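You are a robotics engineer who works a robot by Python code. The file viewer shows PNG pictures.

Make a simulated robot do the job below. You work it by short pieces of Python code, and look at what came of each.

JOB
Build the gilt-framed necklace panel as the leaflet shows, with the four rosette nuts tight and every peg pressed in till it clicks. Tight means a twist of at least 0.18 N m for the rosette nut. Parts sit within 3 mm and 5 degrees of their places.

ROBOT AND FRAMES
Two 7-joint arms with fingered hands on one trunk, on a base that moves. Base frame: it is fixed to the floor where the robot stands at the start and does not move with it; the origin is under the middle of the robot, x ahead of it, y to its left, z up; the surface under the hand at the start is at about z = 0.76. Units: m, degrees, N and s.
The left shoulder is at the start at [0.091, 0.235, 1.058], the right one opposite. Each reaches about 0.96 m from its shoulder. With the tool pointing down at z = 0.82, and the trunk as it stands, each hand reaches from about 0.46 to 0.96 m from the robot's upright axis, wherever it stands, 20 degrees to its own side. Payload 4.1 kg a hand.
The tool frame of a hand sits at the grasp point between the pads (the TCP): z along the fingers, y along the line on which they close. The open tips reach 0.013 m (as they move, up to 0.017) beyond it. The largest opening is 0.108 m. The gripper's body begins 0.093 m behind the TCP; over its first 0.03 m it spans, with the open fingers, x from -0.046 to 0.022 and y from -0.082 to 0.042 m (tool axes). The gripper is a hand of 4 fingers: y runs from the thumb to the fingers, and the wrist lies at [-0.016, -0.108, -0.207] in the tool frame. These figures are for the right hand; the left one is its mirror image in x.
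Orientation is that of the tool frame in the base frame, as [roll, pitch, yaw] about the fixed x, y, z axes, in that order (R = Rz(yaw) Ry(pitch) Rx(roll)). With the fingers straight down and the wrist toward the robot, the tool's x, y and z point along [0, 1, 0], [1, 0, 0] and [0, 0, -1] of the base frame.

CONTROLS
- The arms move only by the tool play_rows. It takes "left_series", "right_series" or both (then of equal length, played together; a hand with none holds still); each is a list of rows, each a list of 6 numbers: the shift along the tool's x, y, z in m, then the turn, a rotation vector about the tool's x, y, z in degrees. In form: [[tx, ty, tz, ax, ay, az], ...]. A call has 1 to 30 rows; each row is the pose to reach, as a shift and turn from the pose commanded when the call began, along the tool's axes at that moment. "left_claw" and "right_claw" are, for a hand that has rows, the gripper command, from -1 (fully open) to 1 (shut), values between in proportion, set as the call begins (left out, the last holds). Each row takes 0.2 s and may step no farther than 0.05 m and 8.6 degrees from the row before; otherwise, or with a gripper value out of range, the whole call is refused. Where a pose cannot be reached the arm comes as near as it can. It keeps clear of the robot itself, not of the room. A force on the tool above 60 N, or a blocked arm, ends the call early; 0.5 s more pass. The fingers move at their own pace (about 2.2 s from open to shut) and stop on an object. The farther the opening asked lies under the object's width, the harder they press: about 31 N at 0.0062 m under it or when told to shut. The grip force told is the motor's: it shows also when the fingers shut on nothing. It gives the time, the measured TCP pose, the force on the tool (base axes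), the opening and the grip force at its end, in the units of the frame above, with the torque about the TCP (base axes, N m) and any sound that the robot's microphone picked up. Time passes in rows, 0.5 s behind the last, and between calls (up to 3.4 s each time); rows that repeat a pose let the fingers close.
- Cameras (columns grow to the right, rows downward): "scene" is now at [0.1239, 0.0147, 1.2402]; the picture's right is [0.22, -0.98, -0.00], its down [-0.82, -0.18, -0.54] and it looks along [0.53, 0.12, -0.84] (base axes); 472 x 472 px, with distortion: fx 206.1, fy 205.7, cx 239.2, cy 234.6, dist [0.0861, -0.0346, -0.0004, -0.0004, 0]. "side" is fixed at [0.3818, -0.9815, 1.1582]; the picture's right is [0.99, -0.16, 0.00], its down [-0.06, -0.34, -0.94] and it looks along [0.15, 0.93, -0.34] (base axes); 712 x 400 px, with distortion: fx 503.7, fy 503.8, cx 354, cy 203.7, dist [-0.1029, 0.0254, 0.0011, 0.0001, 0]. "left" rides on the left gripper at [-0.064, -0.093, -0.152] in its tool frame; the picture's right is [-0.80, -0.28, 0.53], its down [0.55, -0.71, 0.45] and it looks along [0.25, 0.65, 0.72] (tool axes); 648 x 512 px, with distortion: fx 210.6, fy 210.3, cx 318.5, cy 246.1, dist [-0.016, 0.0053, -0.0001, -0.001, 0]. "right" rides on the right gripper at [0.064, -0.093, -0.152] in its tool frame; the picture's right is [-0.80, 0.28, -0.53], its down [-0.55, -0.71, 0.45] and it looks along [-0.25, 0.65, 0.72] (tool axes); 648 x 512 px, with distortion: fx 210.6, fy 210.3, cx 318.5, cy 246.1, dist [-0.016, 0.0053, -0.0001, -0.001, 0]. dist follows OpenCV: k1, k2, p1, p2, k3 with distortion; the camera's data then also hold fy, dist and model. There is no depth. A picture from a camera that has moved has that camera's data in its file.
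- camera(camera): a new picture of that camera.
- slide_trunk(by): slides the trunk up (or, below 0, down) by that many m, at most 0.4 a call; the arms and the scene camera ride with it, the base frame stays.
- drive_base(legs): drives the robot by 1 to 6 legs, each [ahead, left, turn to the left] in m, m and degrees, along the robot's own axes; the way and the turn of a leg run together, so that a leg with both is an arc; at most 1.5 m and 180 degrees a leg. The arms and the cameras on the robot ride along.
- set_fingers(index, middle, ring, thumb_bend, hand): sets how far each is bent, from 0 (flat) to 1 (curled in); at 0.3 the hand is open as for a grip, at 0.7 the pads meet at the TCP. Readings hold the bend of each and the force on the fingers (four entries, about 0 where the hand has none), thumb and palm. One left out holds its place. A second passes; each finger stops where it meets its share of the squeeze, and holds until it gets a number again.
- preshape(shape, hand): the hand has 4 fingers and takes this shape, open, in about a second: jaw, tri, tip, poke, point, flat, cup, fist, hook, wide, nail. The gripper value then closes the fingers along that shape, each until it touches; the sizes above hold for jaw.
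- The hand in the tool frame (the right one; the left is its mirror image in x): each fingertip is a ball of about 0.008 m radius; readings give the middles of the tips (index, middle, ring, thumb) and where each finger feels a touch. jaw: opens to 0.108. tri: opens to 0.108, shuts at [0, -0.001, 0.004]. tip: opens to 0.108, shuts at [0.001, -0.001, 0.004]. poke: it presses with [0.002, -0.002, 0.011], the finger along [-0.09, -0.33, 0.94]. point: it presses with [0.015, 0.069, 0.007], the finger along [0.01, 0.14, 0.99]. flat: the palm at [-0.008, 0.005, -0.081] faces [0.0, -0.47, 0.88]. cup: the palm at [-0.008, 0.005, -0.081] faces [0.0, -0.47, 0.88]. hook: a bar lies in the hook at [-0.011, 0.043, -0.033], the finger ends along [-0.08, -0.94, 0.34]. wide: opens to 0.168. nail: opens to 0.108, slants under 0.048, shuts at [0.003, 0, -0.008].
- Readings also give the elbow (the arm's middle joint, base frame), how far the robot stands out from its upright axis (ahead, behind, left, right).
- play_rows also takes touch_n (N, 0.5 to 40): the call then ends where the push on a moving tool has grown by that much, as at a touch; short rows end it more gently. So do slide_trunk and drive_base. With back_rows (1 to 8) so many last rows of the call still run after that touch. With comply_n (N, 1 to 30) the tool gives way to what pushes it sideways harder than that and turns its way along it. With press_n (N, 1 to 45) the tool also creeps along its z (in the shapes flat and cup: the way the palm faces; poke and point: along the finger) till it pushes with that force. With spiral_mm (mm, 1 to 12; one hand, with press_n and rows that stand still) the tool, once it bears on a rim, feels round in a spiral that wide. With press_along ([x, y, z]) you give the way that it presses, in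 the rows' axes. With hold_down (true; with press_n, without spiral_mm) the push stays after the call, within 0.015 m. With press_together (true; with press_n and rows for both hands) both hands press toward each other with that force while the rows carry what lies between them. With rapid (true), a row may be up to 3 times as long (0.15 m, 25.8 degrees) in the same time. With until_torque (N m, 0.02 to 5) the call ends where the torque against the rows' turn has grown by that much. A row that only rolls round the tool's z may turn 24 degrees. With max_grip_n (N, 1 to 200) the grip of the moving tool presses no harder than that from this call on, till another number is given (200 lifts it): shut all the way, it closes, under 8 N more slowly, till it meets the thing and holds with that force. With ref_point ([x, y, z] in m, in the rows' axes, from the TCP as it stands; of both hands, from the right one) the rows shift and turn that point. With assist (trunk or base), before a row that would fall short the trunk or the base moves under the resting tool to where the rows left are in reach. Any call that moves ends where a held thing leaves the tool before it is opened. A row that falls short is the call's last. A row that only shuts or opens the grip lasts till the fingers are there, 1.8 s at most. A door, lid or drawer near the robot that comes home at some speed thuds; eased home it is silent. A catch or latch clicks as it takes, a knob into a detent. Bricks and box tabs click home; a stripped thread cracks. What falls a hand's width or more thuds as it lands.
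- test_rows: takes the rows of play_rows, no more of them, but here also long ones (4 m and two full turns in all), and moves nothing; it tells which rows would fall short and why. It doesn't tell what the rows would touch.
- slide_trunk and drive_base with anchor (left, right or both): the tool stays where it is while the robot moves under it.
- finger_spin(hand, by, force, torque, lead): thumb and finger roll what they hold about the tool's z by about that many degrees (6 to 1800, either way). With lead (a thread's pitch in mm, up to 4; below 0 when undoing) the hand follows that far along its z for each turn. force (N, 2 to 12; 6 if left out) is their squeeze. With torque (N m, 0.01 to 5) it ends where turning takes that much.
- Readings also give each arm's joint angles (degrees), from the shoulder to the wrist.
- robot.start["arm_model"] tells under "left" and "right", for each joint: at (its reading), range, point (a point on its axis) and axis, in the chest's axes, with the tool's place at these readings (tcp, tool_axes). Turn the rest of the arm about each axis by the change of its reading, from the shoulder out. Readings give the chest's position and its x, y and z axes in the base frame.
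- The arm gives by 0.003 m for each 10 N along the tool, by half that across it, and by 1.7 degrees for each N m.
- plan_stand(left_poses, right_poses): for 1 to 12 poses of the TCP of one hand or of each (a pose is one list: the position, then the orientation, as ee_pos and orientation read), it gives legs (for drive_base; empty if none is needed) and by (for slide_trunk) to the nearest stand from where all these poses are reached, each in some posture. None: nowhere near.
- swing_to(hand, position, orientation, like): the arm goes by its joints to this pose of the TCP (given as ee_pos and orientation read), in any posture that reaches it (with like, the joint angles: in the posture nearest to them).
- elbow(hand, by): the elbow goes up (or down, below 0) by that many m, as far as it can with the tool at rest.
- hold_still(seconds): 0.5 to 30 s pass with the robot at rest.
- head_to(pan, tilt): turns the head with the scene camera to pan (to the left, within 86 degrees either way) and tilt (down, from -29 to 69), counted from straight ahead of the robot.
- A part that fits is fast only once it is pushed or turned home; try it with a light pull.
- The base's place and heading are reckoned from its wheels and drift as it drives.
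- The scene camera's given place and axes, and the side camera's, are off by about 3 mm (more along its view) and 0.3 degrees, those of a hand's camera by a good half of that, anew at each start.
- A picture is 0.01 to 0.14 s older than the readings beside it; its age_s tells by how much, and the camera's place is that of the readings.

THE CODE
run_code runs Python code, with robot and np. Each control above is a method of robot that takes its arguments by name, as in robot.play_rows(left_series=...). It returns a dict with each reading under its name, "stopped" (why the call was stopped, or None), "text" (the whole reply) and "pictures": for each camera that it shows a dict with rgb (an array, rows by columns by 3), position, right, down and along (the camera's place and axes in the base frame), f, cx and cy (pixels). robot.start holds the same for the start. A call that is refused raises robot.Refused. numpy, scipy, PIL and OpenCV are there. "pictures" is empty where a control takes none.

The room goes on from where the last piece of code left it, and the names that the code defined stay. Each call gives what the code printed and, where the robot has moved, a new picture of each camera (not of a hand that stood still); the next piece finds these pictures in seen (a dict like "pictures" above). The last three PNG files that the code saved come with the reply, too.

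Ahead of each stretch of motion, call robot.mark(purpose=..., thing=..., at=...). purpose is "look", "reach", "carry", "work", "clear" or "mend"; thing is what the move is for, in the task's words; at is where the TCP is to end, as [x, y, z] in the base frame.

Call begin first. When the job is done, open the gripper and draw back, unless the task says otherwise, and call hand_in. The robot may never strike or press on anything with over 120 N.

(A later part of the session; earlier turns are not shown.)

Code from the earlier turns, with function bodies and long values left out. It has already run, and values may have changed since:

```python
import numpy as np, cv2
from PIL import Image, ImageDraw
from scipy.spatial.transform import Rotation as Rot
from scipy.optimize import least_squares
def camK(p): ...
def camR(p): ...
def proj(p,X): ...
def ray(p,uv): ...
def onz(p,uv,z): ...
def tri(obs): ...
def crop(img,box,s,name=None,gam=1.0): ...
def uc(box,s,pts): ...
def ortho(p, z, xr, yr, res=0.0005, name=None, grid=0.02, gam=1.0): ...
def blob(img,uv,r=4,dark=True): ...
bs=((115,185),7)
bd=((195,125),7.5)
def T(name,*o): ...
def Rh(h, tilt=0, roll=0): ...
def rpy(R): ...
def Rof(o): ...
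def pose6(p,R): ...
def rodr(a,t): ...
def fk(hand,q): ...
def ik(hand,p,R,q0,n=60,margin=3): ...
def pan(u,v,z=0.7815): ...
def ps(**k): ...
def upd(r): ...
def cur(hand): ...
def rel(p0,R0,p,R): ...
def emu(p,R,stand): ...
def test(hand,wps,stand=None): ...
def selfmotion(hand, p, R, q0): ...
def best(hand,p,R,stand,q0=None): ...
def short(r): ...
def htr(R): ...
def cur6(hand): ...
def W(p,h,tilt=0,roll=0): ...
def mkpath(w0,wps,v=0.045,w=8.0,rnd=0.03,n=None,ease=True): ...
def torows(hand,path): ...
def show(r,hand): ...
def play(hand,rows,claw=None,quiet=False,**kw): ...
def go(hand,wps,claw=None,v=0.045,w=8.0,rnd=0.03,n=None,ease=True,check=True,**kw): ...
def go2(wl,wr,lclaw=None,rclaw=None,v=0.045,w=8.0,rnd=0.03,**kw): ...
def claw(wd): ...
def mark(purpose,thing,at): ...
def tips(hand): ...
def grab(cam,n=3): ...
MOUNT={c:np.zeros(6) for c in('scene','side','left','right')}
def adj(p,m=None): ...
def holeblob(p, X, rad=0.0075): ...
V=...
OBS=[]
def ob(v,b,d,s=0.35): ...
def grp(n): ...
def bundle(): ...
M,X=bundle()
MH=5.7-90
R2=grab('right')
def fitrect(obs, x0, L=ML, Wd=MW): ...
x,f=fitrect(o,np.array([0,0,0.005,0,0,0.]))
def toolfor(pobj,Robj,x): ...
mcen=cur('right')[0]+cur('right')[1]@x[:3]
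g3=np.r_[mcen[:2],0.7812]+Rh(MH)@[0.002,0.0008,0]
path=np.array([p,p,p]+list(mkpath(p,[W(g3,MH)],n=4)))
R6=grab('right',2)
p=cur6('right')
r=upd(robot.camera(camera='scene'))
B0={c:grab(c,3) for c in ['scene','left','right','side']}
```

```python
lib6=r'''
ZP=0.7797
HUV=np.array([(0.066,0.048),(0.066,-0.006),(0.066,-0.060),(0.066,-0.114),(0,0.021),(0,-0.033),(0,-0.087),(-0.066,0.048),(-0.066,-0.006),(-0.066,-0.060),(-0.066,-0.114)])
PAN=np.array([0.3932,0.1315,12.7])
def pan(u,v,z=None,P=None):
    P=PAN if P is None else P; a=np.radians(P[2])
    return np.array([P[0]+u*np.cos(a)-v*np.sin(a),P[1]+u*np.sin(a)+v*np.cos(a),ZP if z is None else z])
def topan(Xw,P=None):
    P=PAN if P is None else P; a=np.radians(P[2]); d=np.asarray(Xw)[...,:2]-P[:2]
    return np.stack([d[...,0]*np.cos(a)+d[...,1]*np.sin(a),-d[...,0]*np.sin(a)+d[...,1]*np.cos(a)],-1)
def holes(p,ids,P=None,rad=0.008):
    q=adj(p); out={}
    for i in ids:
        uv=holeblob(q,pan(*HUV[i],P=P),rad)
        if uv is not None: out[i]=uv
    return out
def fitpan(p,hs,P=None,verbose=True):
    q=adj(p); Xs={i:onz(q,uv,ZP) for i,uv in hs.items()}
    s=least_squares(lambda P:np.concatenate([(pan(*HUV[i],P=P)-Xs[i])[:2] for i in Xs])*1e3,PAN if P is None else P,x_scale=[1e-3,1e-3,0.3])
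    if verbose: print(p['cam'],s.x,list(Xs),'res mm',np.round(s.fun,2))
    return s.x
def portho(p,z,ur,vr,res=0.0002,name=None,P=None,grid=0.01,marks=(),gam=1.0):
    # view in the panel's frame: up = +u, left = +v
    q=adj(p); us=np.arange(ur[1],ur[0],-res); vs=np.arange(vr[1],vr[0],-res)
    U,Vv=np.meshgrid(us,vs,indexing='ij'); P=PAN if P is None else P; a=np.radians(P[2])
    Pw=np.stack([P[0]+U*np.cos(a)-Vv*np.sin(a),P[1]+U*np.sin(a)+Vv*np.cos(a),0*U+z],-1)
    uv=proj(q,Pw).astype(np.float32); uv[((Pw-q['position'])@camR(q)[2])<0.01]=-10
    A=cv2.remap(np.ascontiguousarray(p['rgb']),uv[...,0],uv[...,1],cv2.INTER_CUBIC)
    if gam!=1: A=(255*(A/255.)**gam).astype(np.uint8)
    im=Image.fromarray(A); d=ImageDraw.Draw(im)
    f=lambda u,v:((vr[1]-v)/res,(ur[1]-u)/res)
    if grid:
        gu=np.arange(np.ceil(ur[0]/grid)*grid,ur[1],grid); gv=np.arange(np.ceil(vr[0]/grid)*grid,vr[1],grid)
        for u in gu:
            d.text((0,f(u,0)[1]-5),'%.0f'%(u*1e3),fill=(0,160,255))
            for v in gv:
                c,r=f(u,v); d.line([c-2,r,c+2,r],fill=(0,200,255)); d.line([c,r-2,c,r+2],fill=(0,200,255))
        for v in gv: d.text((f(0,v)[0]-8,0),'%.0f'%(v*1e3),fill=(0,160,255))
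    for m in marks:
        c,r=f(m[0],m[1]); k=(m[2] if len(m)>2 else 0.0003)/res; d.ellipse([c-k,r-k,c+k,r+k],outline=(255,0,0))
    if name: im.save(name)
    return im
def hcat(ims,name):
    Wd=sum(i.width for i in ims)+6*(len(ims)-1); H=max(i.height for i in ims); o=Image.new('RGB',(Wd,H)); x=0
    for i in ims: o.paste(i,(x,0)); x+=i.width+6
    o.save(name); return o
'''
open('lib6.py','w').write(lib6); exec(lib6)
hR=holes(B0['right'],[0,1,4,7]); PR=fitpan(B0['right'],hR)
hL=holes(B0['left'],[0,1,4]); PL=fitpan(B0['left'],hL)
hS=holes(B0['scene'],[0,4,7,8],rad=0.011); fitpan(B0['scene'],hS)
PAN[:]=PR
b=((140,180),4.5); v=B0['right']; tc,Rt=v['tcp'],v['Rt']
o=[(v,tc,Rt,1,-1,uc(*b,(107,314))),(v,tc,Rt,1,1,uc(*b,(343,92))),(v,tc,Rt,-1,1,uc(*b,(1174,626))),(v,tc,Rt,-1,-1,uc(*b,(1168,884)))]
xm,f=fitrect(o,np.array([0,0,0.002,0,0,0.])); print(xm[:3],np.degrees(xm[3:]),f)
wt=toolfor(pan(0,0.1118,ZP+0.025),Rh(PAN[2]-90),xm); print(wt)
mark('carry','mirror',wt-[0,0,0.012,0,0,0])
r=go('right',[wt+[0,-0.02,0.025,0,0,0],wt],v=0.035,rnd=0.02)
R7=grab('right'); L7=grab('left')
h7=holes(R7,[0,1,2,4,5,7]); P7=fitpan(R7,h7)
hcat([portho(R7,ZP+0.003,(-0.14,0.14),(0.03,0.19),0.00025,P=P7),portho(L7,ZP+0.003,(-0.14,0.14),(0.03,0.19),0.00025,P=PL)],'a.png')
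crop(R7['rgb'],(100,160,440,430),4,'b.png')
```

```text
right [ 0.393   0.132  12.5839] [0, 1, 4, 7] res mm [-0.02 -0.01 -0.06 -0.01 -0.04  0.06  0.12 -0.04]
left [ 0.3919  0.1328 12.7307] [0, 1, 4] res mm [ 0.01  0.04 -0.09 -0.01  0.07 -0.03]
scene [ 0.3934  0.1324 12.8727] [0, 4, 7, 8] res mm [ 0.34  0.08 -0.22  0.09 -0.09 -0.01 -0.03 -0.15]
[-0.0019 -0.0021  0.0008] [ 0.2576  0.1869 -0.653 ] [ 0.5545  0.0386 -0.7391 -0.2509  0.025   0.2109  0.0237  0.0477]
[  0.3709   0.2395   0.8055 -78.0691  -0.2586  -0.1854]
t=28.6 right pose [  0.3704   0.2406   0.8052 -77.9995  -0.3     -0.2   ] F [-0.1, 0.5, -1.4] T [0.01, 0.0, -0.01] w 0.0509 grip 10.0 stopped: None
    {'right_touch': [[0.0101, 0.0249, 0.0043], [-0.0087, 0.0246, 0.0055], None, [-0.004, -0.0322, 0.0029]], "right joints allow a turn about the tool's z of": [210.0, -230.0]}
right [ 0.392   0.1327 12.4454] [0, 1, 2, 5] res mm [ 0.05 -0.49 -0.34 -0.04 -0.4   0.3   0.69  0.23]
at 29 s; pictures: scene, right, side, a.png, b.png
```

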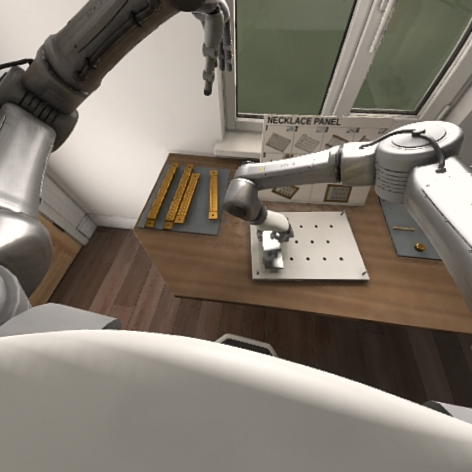

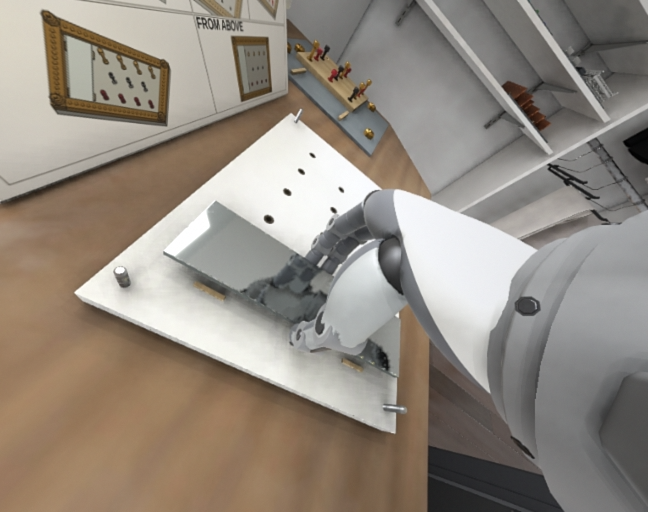

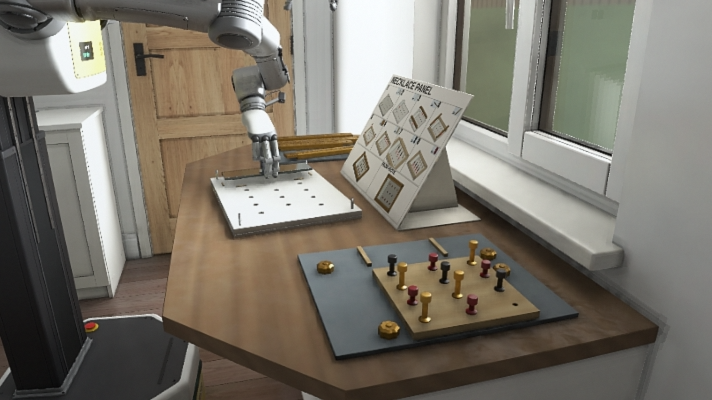

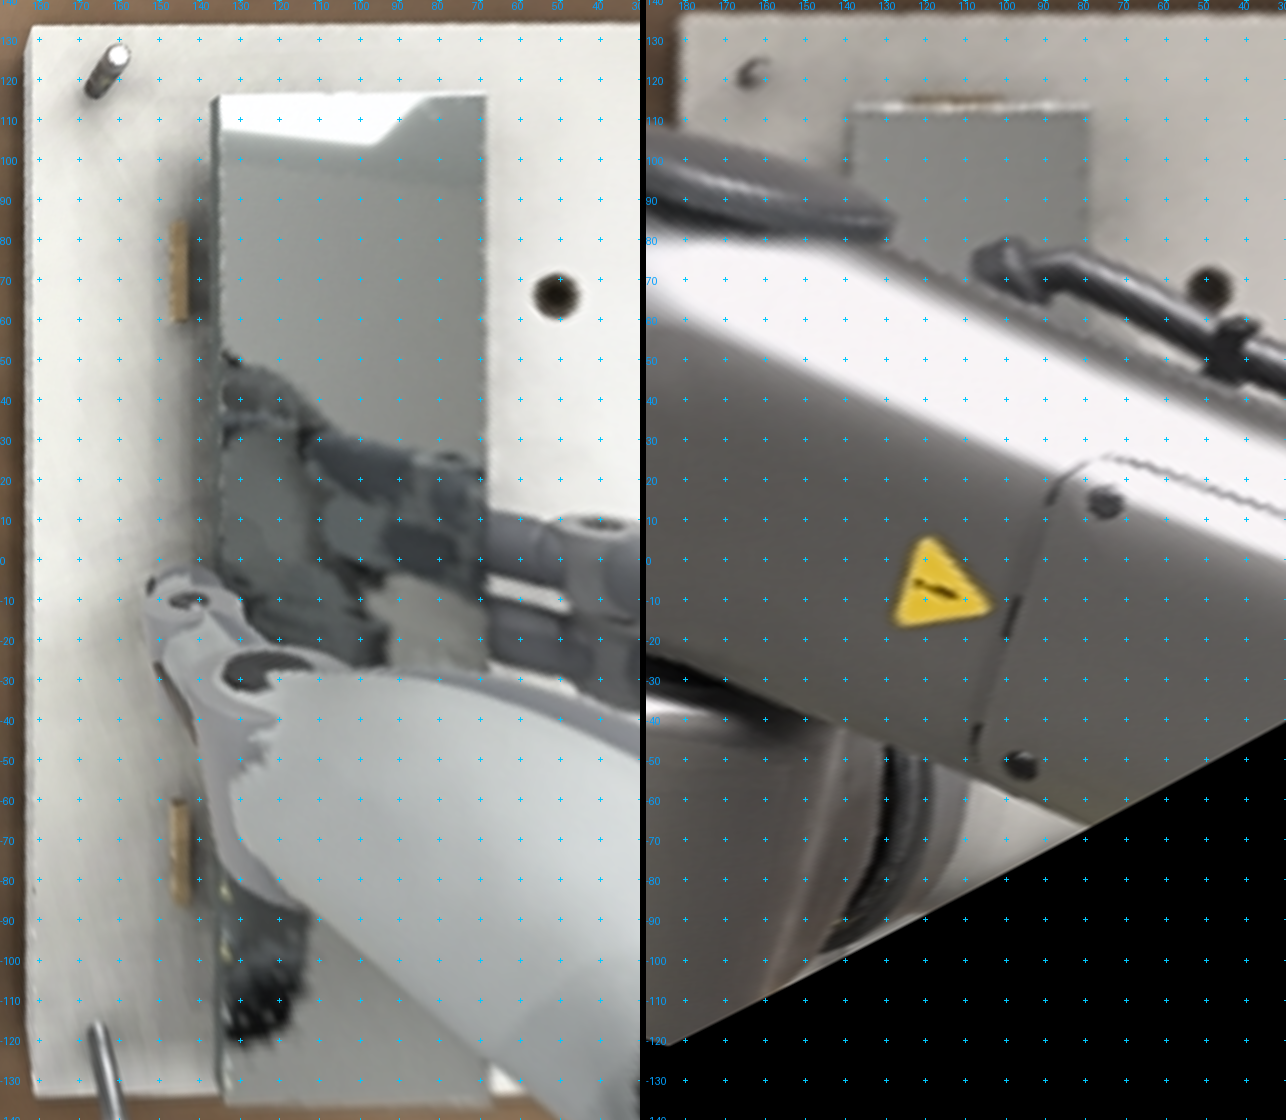

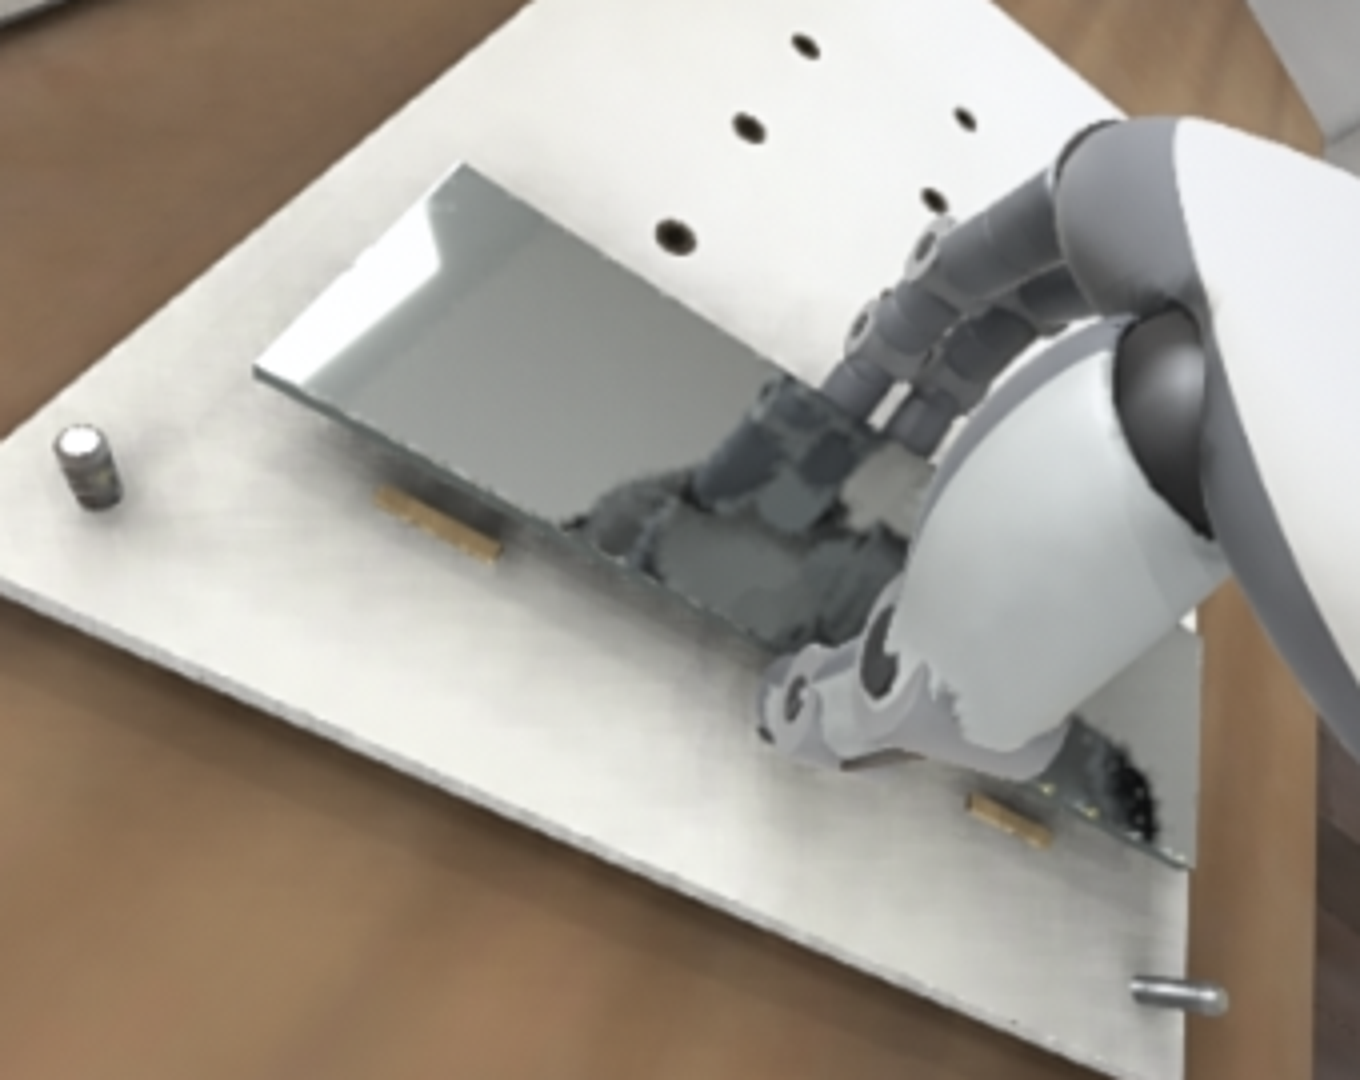

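```python
lib7=r'''
def edgepts(q,A,B,n=12,hw=0.004,sign=0,minc=12,ch=None):
    # pixels on the strongest edge near the horizontal line A-B; sign>0: brighter to the left of A->B
    A=np.array(A,float); B=np.array(B,float); d=B-A; Ln=np.linalg.norm(d); d/=Ln; nn=np.cross([0,0,1],d); nn/=np.linalg.norm(nn)
    g=q['rgb'].astype(np.float32); g=g.mean(2) if ch is None else g@np.array(ch,np.float32)
    t=np.arange(-hw,hw+1e-9,0.0001); out=[]
    for s in (np.arange(n)+0.5)/n*Ln:
        ss=s+np.linspace(-0.4,0.4,9)*Ln/n
        Pw=A+ss[:,None,None]*d+t[None,:,None]*nn
        uv=proj(q,Pw).astype(np.float32)
        if uv.min()<2 or uv[...,0].max()>g.shape[1]-3 or uv[...,1].max()>g.shape[0]-3: continue
        pr=cv2.remap(g,uv[...,0],uv[...,1],cv2.INTER_CUBIC).mean(0)
        px=np.linalg.norm(uv[4,-1]-uv[4,0])/len(t)
        from scipy.ndimage import gaussian_filter1d
        gr=gaussian_filter1d(pr,0.6/px,order=1)/px
        gr=np.abs(gr) if sign==0 else gr*sign
        k=int(np.argmax(gr))
        if gr[k]<minc or k<3 or k>len(t)-4: continue
        out.append(proj(q,A+s*d+t[k]*nn))
    return np.array(out).reshape(-1,2)
'''
open('lib7.py','w').write(lib7); exec(lib7)
crop(R7['rgb'],(60,250,160,320),12,'a.png')
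hcat([crop(R7['rgb'],(370,390,420,440),12),crop(R7['rgb'],(275,95,325,145),12)],'b.png')
hcat([crop(B0['right']['rgb'],(185,135,235,185),12),crop(B0['left']['rgb'],(450,310,500,360),12),crop(B0['left']['rgb'],(585,200,635,250),12)],'c.png')
```

```text
at 29 s; pictures: a.png, b.png, c.png
```

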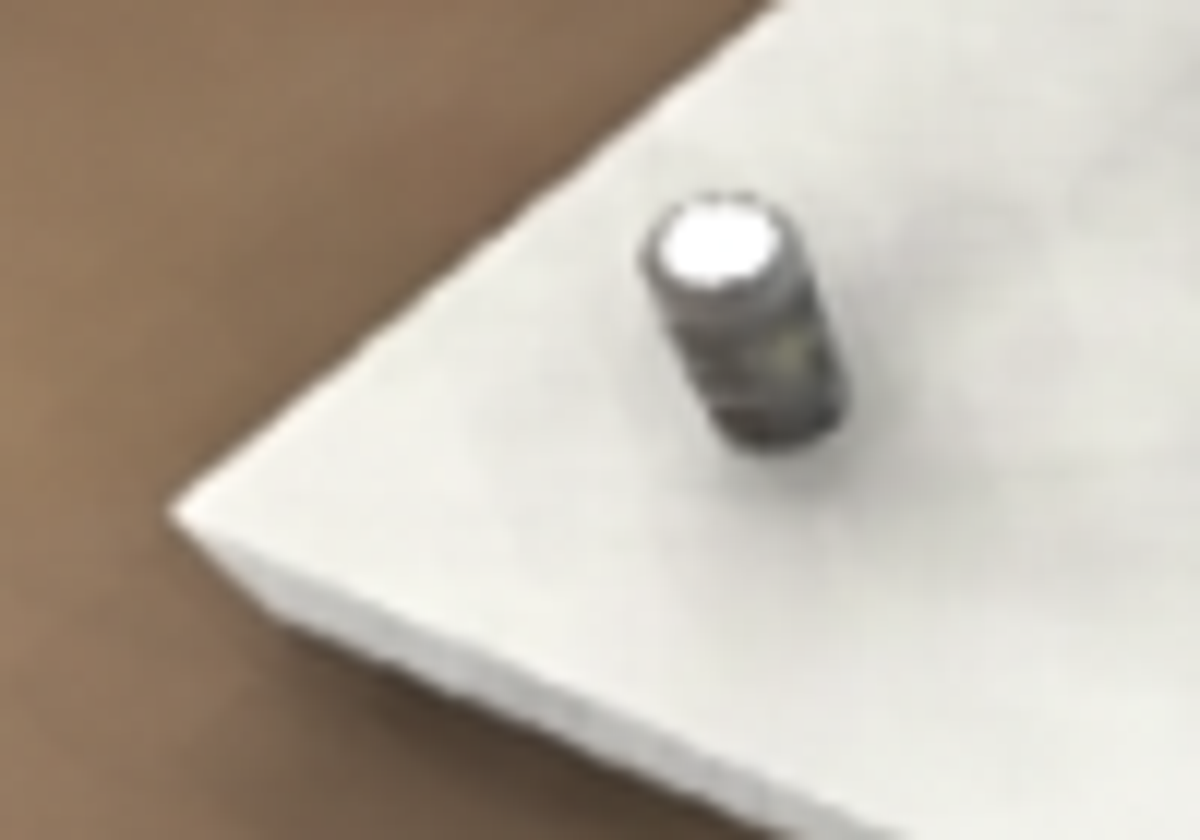

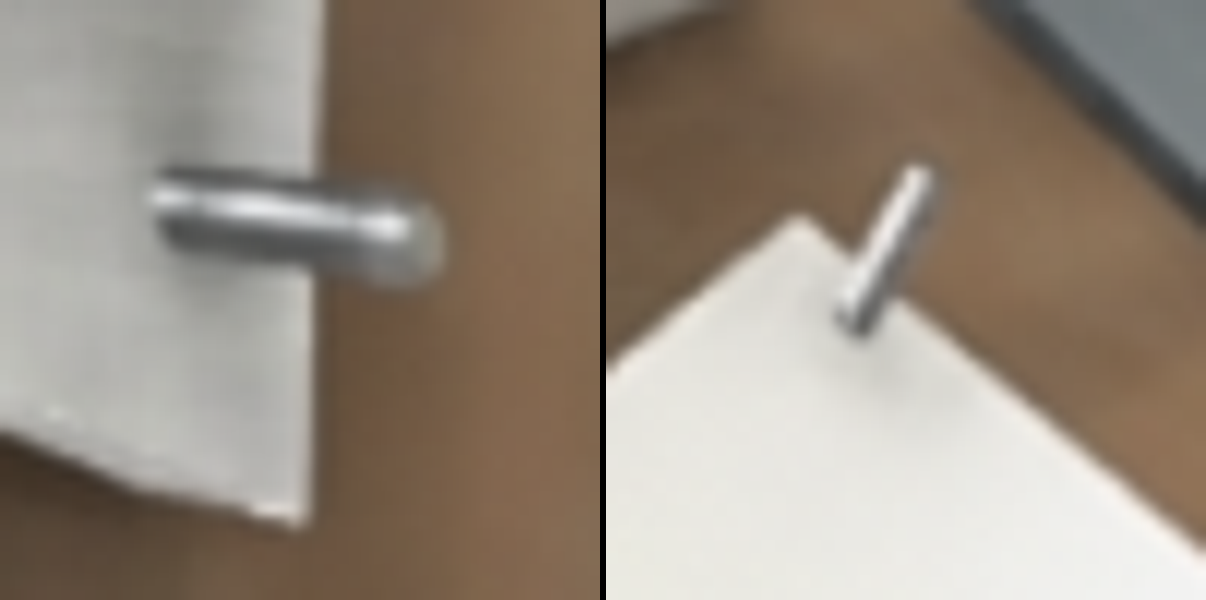

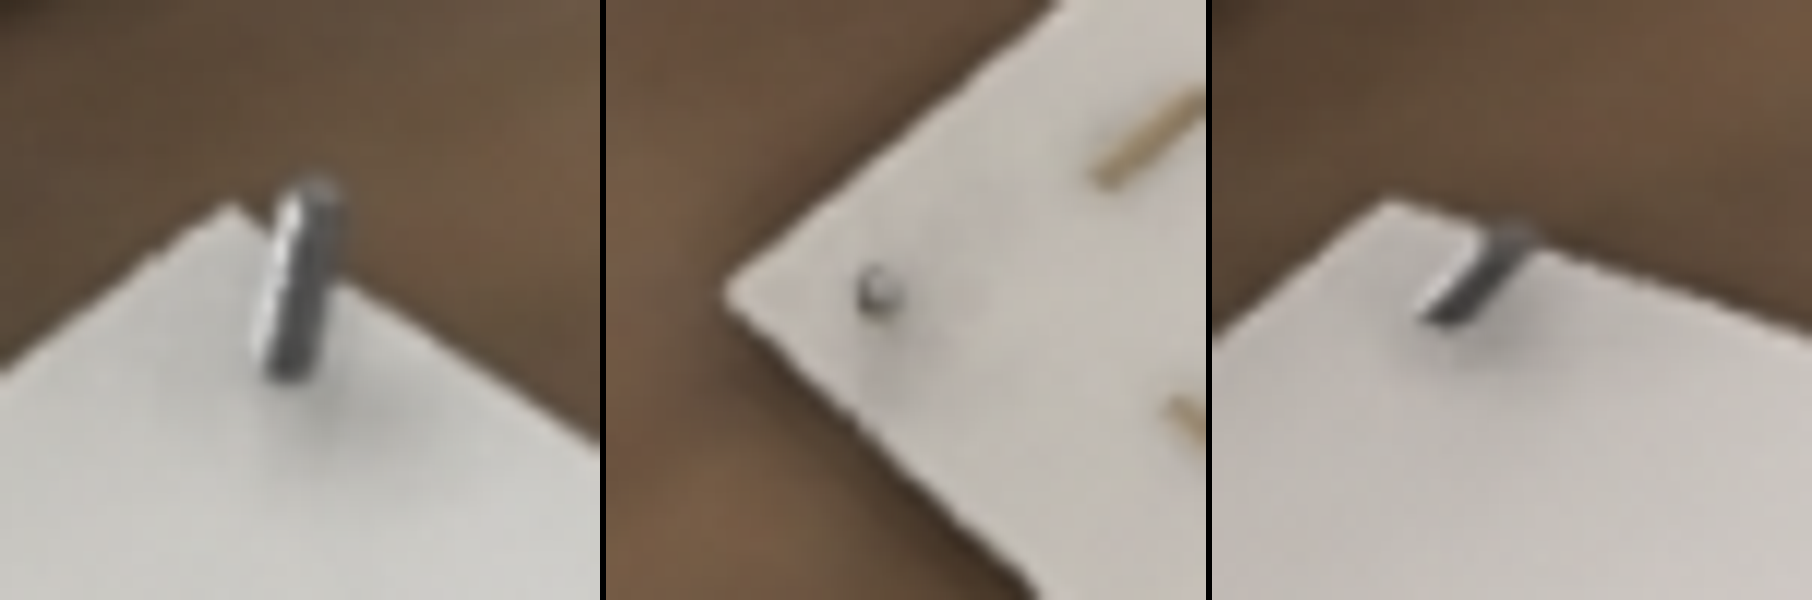

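```python
hcat([crop(R7['rgb'],(30,0,190,140),5.5,gam=0.8),crop(B0['right']['rgb'],(50,40,200,160),5.5,gam=0.8)],'a.png')
```

```text
at 29 s; pictures: a.png
```

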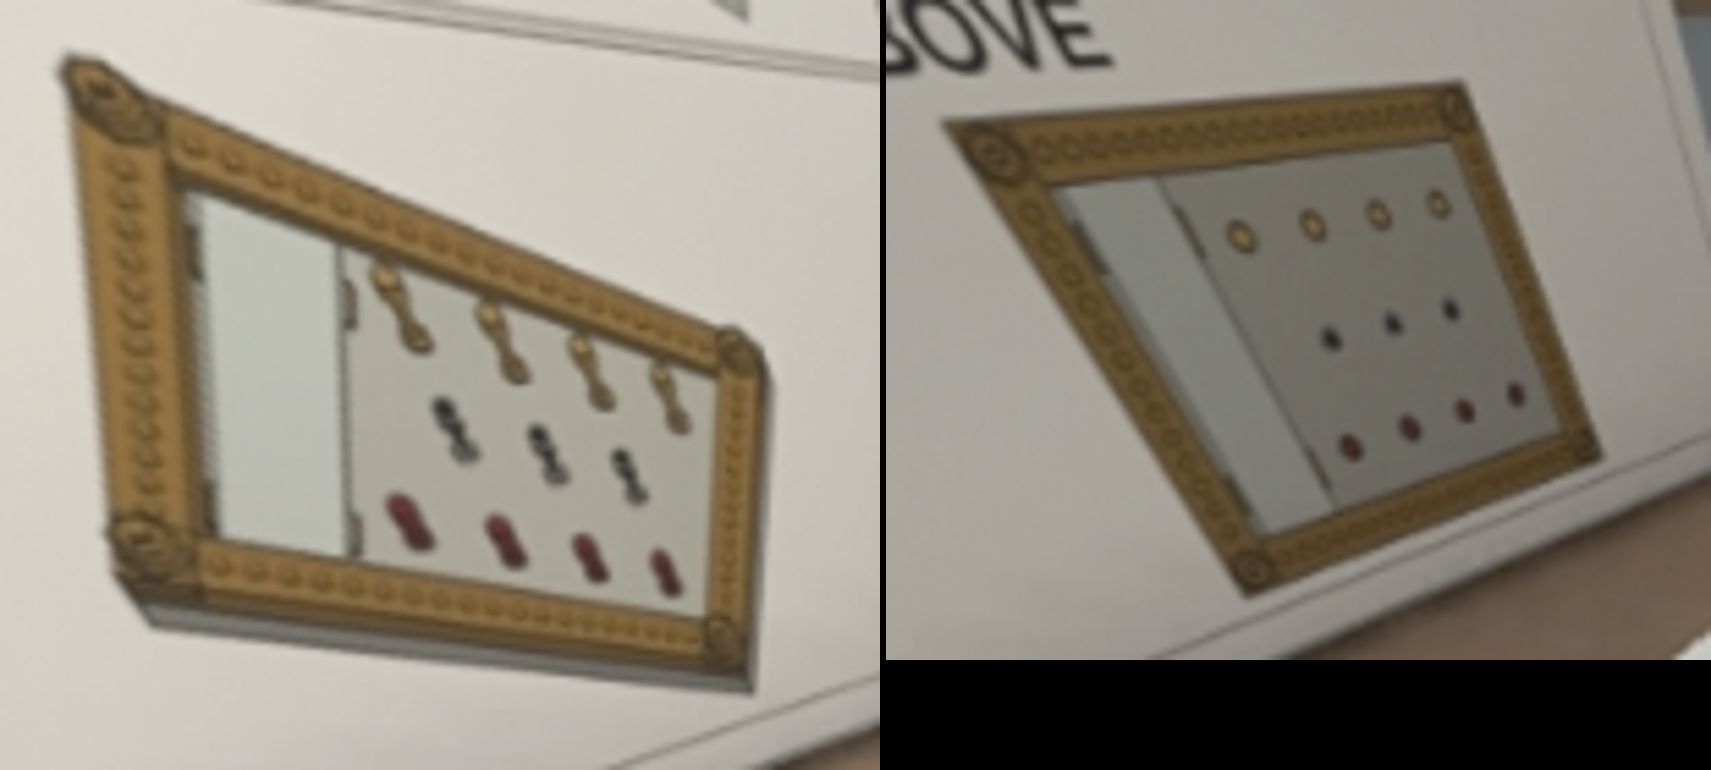

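```python
for k in V: V[k]['stand']='A'
for k,p in {'RB':B0['right'],'LB':B0['left'],'scB':B0['scene'],'R7':R7}.items(): p['stand']='B'; V[k]=p
R2['stand']='A'
PO=[]  # panel observations: view, kind, id, uv, sigma
for v,n,uv,s in OBS:
    if n[0]=='h' and n[1].isdigit(): PO.append((v,'h',int(n[1:]),uv,s))
    if n[0]=='c': PO.append((v,'c',n[1:],uv,s))
OBS=[o for o in OBS if grp(o[1])!='pan']
for v,hs_ in (('RB',hR),('LB',hL),('scB',hS),('R7',holes(R7,[0,1,2,3,5,6],P=P7,rad=0.0085))):
    for i,uv in hs_.items(): PO.append((v,'h',i,uv,0.12))
PO+=[('R7','c','FL',uc((60,250),12,(163,511)),0.3),('R7','s','FL',uc((60,250),12,(720,241)),0.2),('R7','c','NL',uc((370,390),12,(311,527)),0.4),('R7','s','NL',uc((370,390),12,(418,240)),0.5),
 ('R7','c','FR',uc((275,95),12,(800-606,211)),0.3),('R7','s','FR',uc((275,95),12,(925-606,172)),0.5),('RB','c','FR',uc((185,135),12,(232,201)),0.3),('RB','s','FR',uc((185,135),12,(314,193)),0.5),
 ('LB','c','FL',uc((450,310),12,(719-606,294)),0.3),('LB','c','FR',uc((585,200),12,(1388-1212,198)),0.4),('LB','s','FL',uc((450,310),12,(884-606,289)),0.5),
 ('R7','b','FL',uc((60,250),12,(779,399)),0.6),('R7','b','NL',uc((370,390),12,(182,208)),0.6),('RB','b','FR',uc((185,135),12,(284,361)),0.6)]
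for k,a,b in zip(['FL','FR','NR','NL'],uc(*bs,[(295,88),(1121,82),(1193,655),(133,660)]),uc(*bd,[(835,262),(1183,548),(331,661),(165,338)])):
    PO+=[('sc0','s',k,a,0.6),('sd','s',k,b,0.5)]
SG={'FL':(1,1),'FR':(1,-1),'NR':(-1,-1),'NL':(-1,1)}
def standT(q,T):
    # reported frame of a stand -> world
    Rz=Rot.from_euler('z',T[2]).as_matrix(); q=dict(q)
    q['position']=Rz@q['position']+[T[0],T[1],0]
    for k in('right','down','along'): q[k]=Rz@q[k]
    return q
def bundle2(verbose=True):
    names=sorted({n for _,n,_,_ in OBS}); G=sorted({grp(n) for n in names}); cams=list(MOUNT); vs=list(V); sts=sorted({V[v]['stand'] for v in vs}-{'A'})
    X0={n:X[n] if n in X else tri([(V[v],uv) for v,m,uv,_ in OBS if m==n])[0] for n in names}
    parts=[np.concatenate([MOUNT[c] for c in cams]),np.zeros(6*len(vs)),np.zeros(3*len(sts)),np.array([0.3902,0.1375,np.radians(12.85),ZP,0.135,0.18,0.12,0.165,0.025,0.0,0.054,0.066]),np.ravel([X0[n][:2] for n in names]),np.array([np.mean([X0[n][2] for n in names if grp(n)==g]) for g in G])]
    cut=np.cumsum([len(a) for a in parts])[:-1]
    def unpack(x):
        a,b,c,pp,d,e=np.split(x,cut); z=dict(zip(G,e))
        T={s:c[3*i:3*i+3] for i,s in enumerate(sts)}; T['A']=np.zeros(3)
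        return {k:a[6*i:6*i+6] for i,k in enumerate(cams)},{v:b[6*i:6*i+6] for i,v in enumerate(vs)},T,pp,{n:np.r_[d[2*i:2*i+2],z[grp(n)]] for i,n in enumerate(names)},z
    def ppt(pp,k,i):
        P=np.r_[pp[:2],np.degrees(pp[2])]
        if k=='h': return pan(HUV[i][0]/0.066*pp[11],(HUV[i][1]+0.033)/0.054*pp[10]-0.033+pp[9],pp[3],P)
        su,sv=SG[i]
        if k=='c': return pan(su*pp[4],sv*pp[5],pp[3],P)
        return pan(su*pp[6],sv*pp[7],pp[3]+(pp[8] if k=='s' else 0),P)
    def res(x,dbg=False):
        M,D,T,pp,Xn,z=unpack(x); r=[]
        for v in vs:
            q=standT(adj(V[v],M[V[v]['cam']]+D[v]),T[V[v]['stand']])
            oo=[(Xn[t[1]],t[2],t[3]) for t in OBS if t[0]==v]+[(ppt(pp,t[1],t[2]),t[3],t[4]) for t in PO if t[0]==v]
            if oo:
                e=proj(q,np.array([t[0] for t in oo]))-np.array([t[1] for t in oo]); r.append((e/np.array([t[2] for t in oo])[:,None]).ravel())
                if dbg: print(v,len(oo),'rms px',np.sqrt((e**2).mean()).round(2),'max',np.abs(e).max().round(2),'D',np.round(D[v][:3]*1e3,2),np.round(np.degrees(D[v][3:]),3))
            r.append(D[v]/np.r_[[2e-4]*3,[np.radians(0.05)]*3])
        for c in cams:
            k=1 if c in('scene','side') else 0.6
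            r.append(M[c]/(k*np.r_[0.0025,0.0025,0.005,[np.radians(0.25)]*3]))
        return np.concatenate(r)
    s=least_squares(res,np.concatenate(parts),loss='soft_l1',x_scale=1e-3)
    M,D,T,pp,Xn,z=unpack(s.x); sg=np.sqrt(np.diag(np.linalg.inv(s.jac.T@s.jac))); sM,_,sT,spp,_,sz=unpack(sg)
    if verbose:
        res(s.x,True)
        for c in cams: print(c,M[c][:3]*1e3,np.degrees(M[c][3:]),'+-',sM[c][:3]*1e3)
        print({g:round(float(z[g]),4) for g in G}); print('panel',pp,np.degrees(pp[2]),'+-',spp*1e3); print(T)
    return M,T,pp,Xn,D
M,TS,pp,X,D=bundle2()
```

```text
sc0 47 rms px 0.29 max 0.85 D [ 0.   -0.   -0.01] [-0.002  0.021  0.014]
sd 44 rms px 0.22 max 0.74 D [ 0.01  0.   -0.01] [ 0.004  0.001 -0.004]
L0 11 rms px 0.27 max 0.89 D [0.08 0.04 0.06] [0.044 0.009 0.003]
R0 21 rms px 0.16 max 0.41 D [ 0.01 -0.04 -0.02] [ 0.004 -0.015 -0.02 ]
sc1 11 rms px 0.06 max 0.13 D [ 0.02 -0.02  0.03] [-0.015 -0.019 -0.001]
L1 13 rms px 0.29 max 0.73 D [-0.08 -0.   -0.07] [ 0.001 -0.013 -0.035]
R1 15 rms px 0.16 max 0.35 D [ 0.05 -0.01 -0.02] [ 0.004 -0.016  0.003]
RB 7 rms px 0.19 max 0.36 D [ 0.07  0.29 -0.22] [0.03  0.015 0.058]
LB 6 rms px 0.22 max 0.65 D [-0.   -0.05  0.02] [-0.028  0.007  0.03 ]
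scB 4 rms px 0.06 max 0.13 D [-0.01  0.03 -0.01] [ 0.023  0.002 -0.014]
R7 14 rms px 0.37 max 0.83 D [-0.11 -0.13  0.77] [-0.04   0.032 -0.028]
scene [4.4481 1.5948 3.909 ] [ 0.1384  0.1071 -0.0178] +- [1.1825 1.4736 1.6175]
side [ 1.3022  0.7708 -7.0745] [ 0.1226  0.0265 -0.1019] +- [1.4439 1.6294 1.8063]
left [-0.0616 -0.8847  1.6728] [0.0986 0.0298 0.0044] +- [1.0577 1.0781 1.4879]
right [3.006  0.0396 1.0537] [ 0.0311  0.1543 -0.0187] +- [1.1639 0.8153 1.1161]
{'L': 0.7749, 'S': 0.783, 'g': 0.818, 'hold': 0.7782, 'k': 0.8101, 'mat': 0.7661, 'mir': 0.7804, 'nut': 0.7809, 'r': 0.8035}
panel [ 0.3885  0.1383  0.226   0.7796  0.1355  0.1807  0.1195  0.1643  0.0239 -0.0004  0.0541  0.0662] 12.951080995866821 +- [0.8442 0.8241 1.5825 1.5824 0.3034 0.4002 0.3007 0.3746 0.3964 0.2241 0.1084 0.1254]
{'B': array([-0.0028,  0.0043,  0.0032]), 'A': array([0., 0., 0.])}
at 29 s; pictures: none, as the robot has not moved
```

```python
MOUNT.update(M); ZP=0.7796
HUV[:,1]-=0.0004
p=cur6('right'); ev=np.array([-np.sin(np.radians(12.6)),np.cos(np.radians(12.6)),0]); eu=np.array([ev[1],-ev[0],0])
t=p.copy(); t[:3]+=-0.0011*ev; t[2]=0.7932
mark('carry','mirror',t)
r=go('right',[t],v=0.008)
R8=grab('right')
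def pnp(p,obs,prior=(0.001,0.1)):
    # adjust this view so that the panel (at PAN) fits; returns a view whose adj() is the fitted camera
    q0=adj(p); Xw=np.array([o[0] for o in obs]); uv=np.array([o[1] for o in obs]); sg=np.array([o[2] for o in obs])[:,None]
    def mk(x):
        q=dict(q0); Rr=Rot.from_rotvec(x[3:]).as_matrix()
        q['position']=q0['position']+x[:3]
        for k in('right','down','along'): q[k]=Rr@q0[k]
        return q
    s=least_squares(lambda x:np.r_[((proj(mk(x),Xw)-uv)/sg).ravel(),x[:2]/0.003,x[2]/prior[0],x[3:5]/np.radians(prior[1]),x[5]/np.radians(0.5)],np.zeros(6),x_scale=1e-3)
    q=mk(s.x); print('pnp shift mm',np.round(s.x[:3]*1e3,2),'rot',np.round(np.degrees(s.x[3:]),2),'res px',np.round((proj(q,Xw)-uv).ravel(),2))
    q['cam']='none'; return q
MOUNT['none']=np.zeros(6)
hcat([portho(R8,ZP+0.0025,(-0.14,0.14),(0.03,0.19),0.00025),portho(R8,cur6('right')[2]-0.0008,(-0.14,0.14),(0.03,0.19),0.00025)],'a.png')
print(fitpan(R8,holes(R8,[0,1,2,3,6],rad=0.0085)))
```

```text
t=29.6 right pose [  0.3701   0.2385   0.7938 -77.9997  -0.3     -0.1   ] F [0.0, 0.8, -0.7] T [0.01, -0.03, -0.03] w 0.051 grip 9.8 stopped: None
    {'right_touch': [[0.0097, 0.0245, 0.0046], [-0.0086, 0.0263, 0.0045], None, [-0.0046, -0.0327, 0.0029]], "right joints allow a turn about the tool's z of": [210.0, -230.0]}
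right [ 0.3924  0.1341 12.7578] [0, 1, 2, 3, 6] res mm [-0.03  0.85  0.01  0.54  0.16 -0.08  0.27 -0.71 -0.41 -0.6 ]
[ 0.3924  0.1341 12.7578]
at 30 s; pictures: scene, right, side, a.png
```

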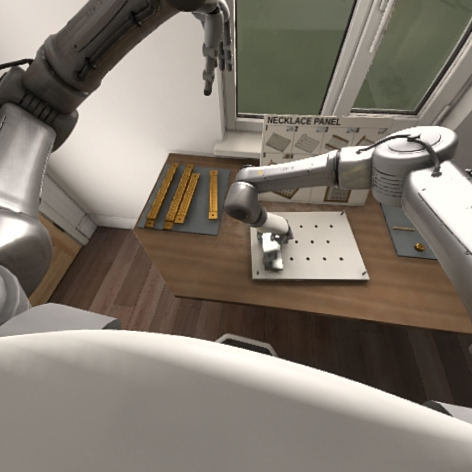

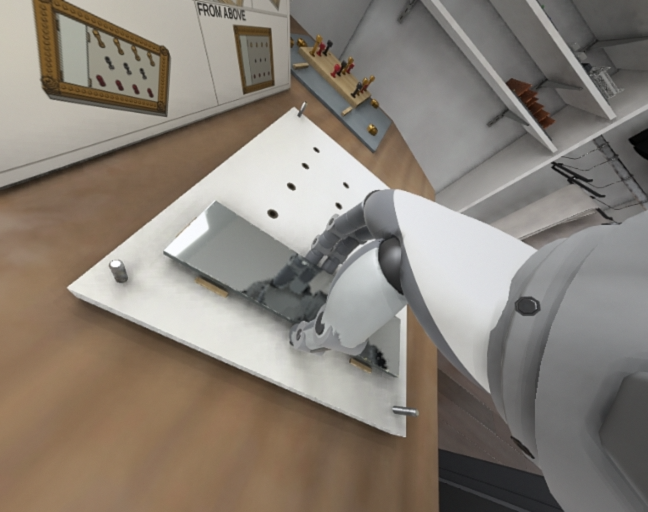

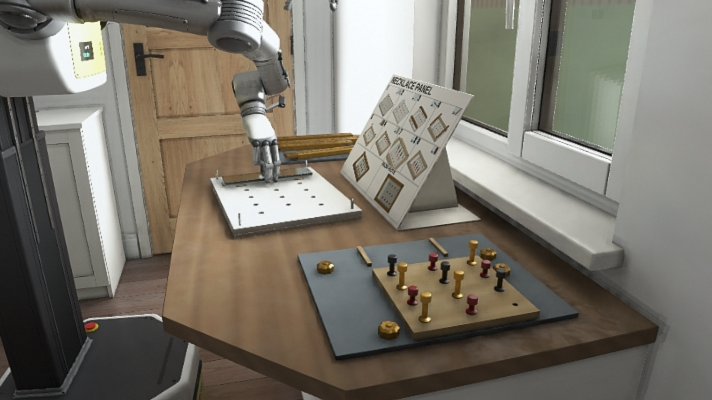

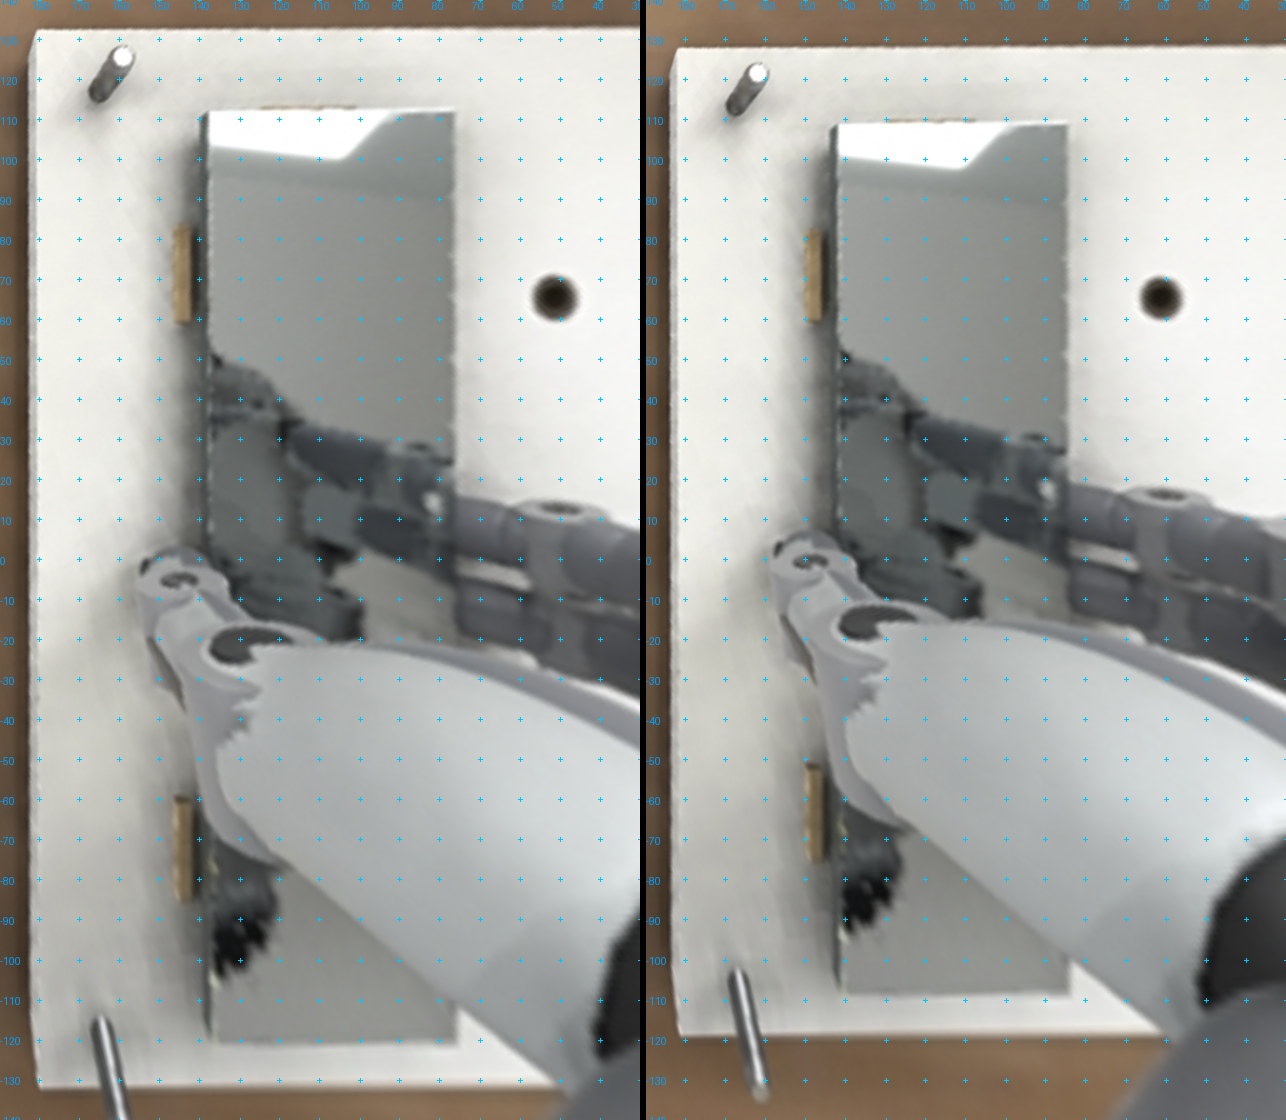

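```python
p8=cur6('right'); t=p8.copy(); t[:3]+=-0.0003*ev; t[2]=0.7918
r=go('right',[t],n=2)
d=cur6('right')-p8; print(d[:3]@eu*1e3,d[:3]@ev*1e3,d[2:])
print(r['right_finger forces'])
R9=grab('right')
hcat([portho(R9,ZP+0.0025,(-0.14,0.14),(0.03,0.19),0.00025),portho(R9,cur6('right')[2]-0.002,(-0.14,0.14),(0.03,0.19),0.00025)],'a.png')
```

```text
t=30.6 right pose [  0.3697   0.2392   0.7937 -77.9997  -0.3     -0.1   ] F [1.1, -0.5, 0.5] T [-0.04, 0.0, 0.02] w 0.051 grip 9.8 stopped: None
    {'right_touch': [[0.0093, 0.0248, 0.0049], [-0.0103, 0.026, 0.007], None, [-0.0037, -0.0331, 0.0031]], "right joints allow a turn about the tool's z of": [210.0, -230.0]}
-0.23766643579792904 0.7703990299157487 [-0.0001  0.      0.      0.    ]
[5.1, 7.0, 0.1, 0.1, 10.1, 0.1]
at 31 s; pictures: scene, side, a.png
```

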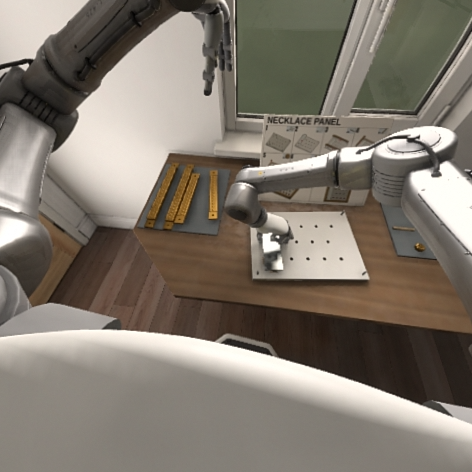

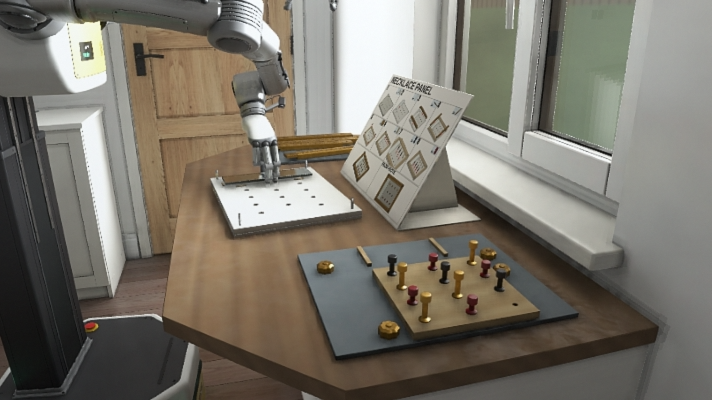

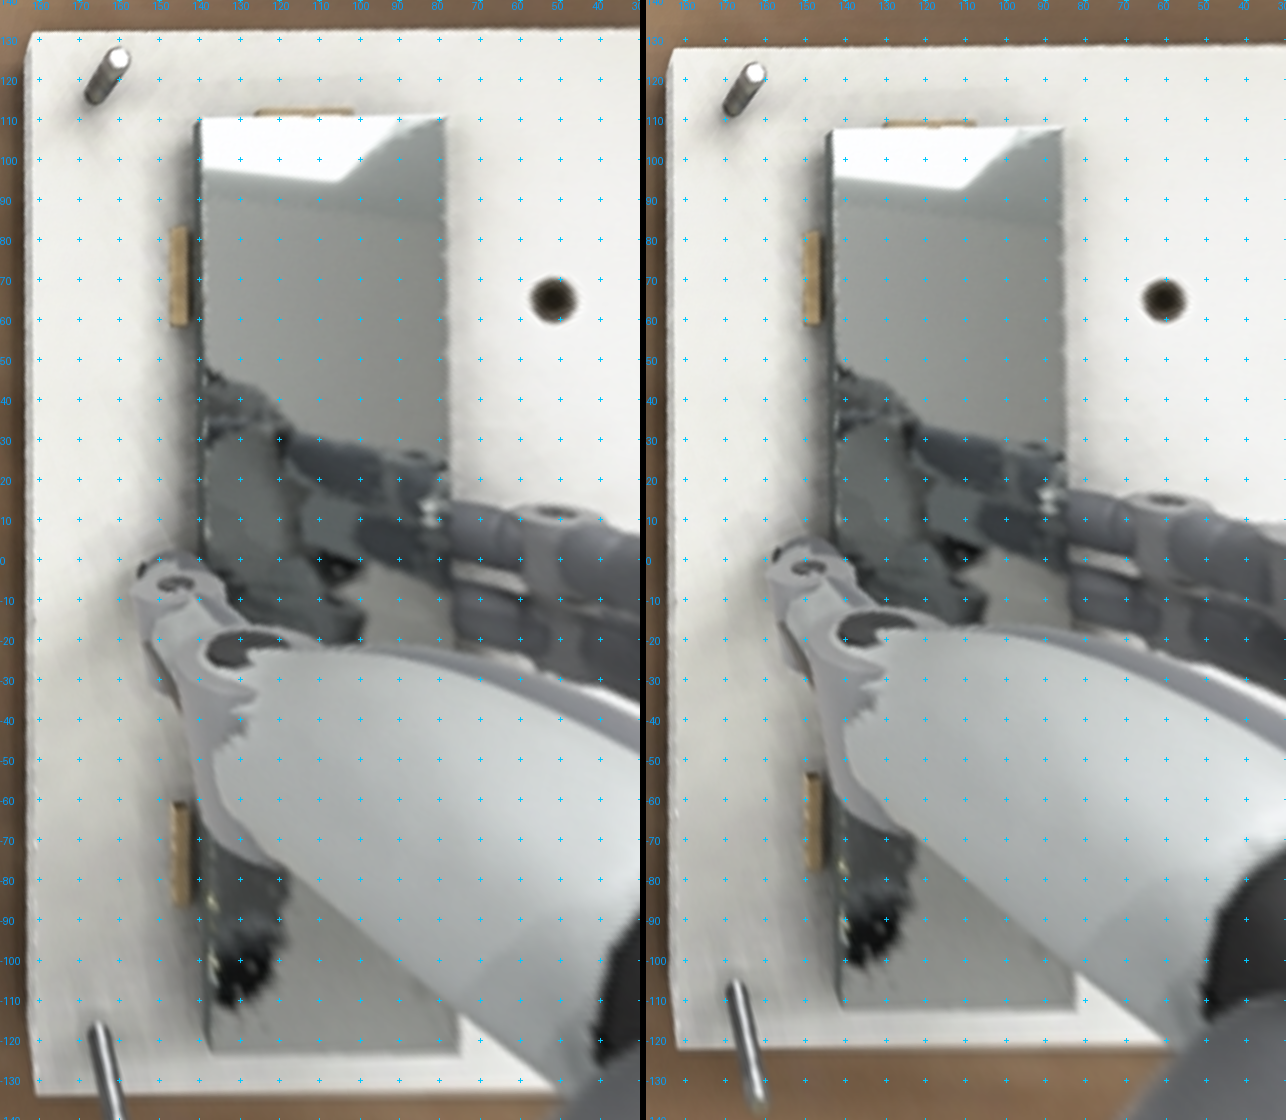

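```python
mark('clear','mirror',cur6('right'))
r=play('right',[[0,0,0,0,0,0]],claw=claw(0.068))
R10=grab('right')
hcat([portho(R10,ZP+0.003,(-0.14,0.14),(0.03,0.19),0.00025)],'a.png')
crop(R10['rgb'],(100,160,440,430),4,'b.png')
```

```text
t=32.0 right pose [  0.3699   0.239    0.7932 -77.9997  -0.3     -0.1   ] F [-0.3, 0.4, 1.5] T [0.02, 0.01, -0.04] w 0.0724 grip 8.4 stopped: None
    {'left_mean force': [0.17, 0.32, 0.03], 'right_mean force': [-0.01, 0.53, 1.49], 'right_touch': [None, [-0.0141, 0.0466, 0.0133], None, [-0.0006, -0.0476, 0.0119]], "right joints allow a turn about the tool's z of": [210.0, -230.0]}
at 32 s; pictures: scene, right, side, a.png, b.png
```

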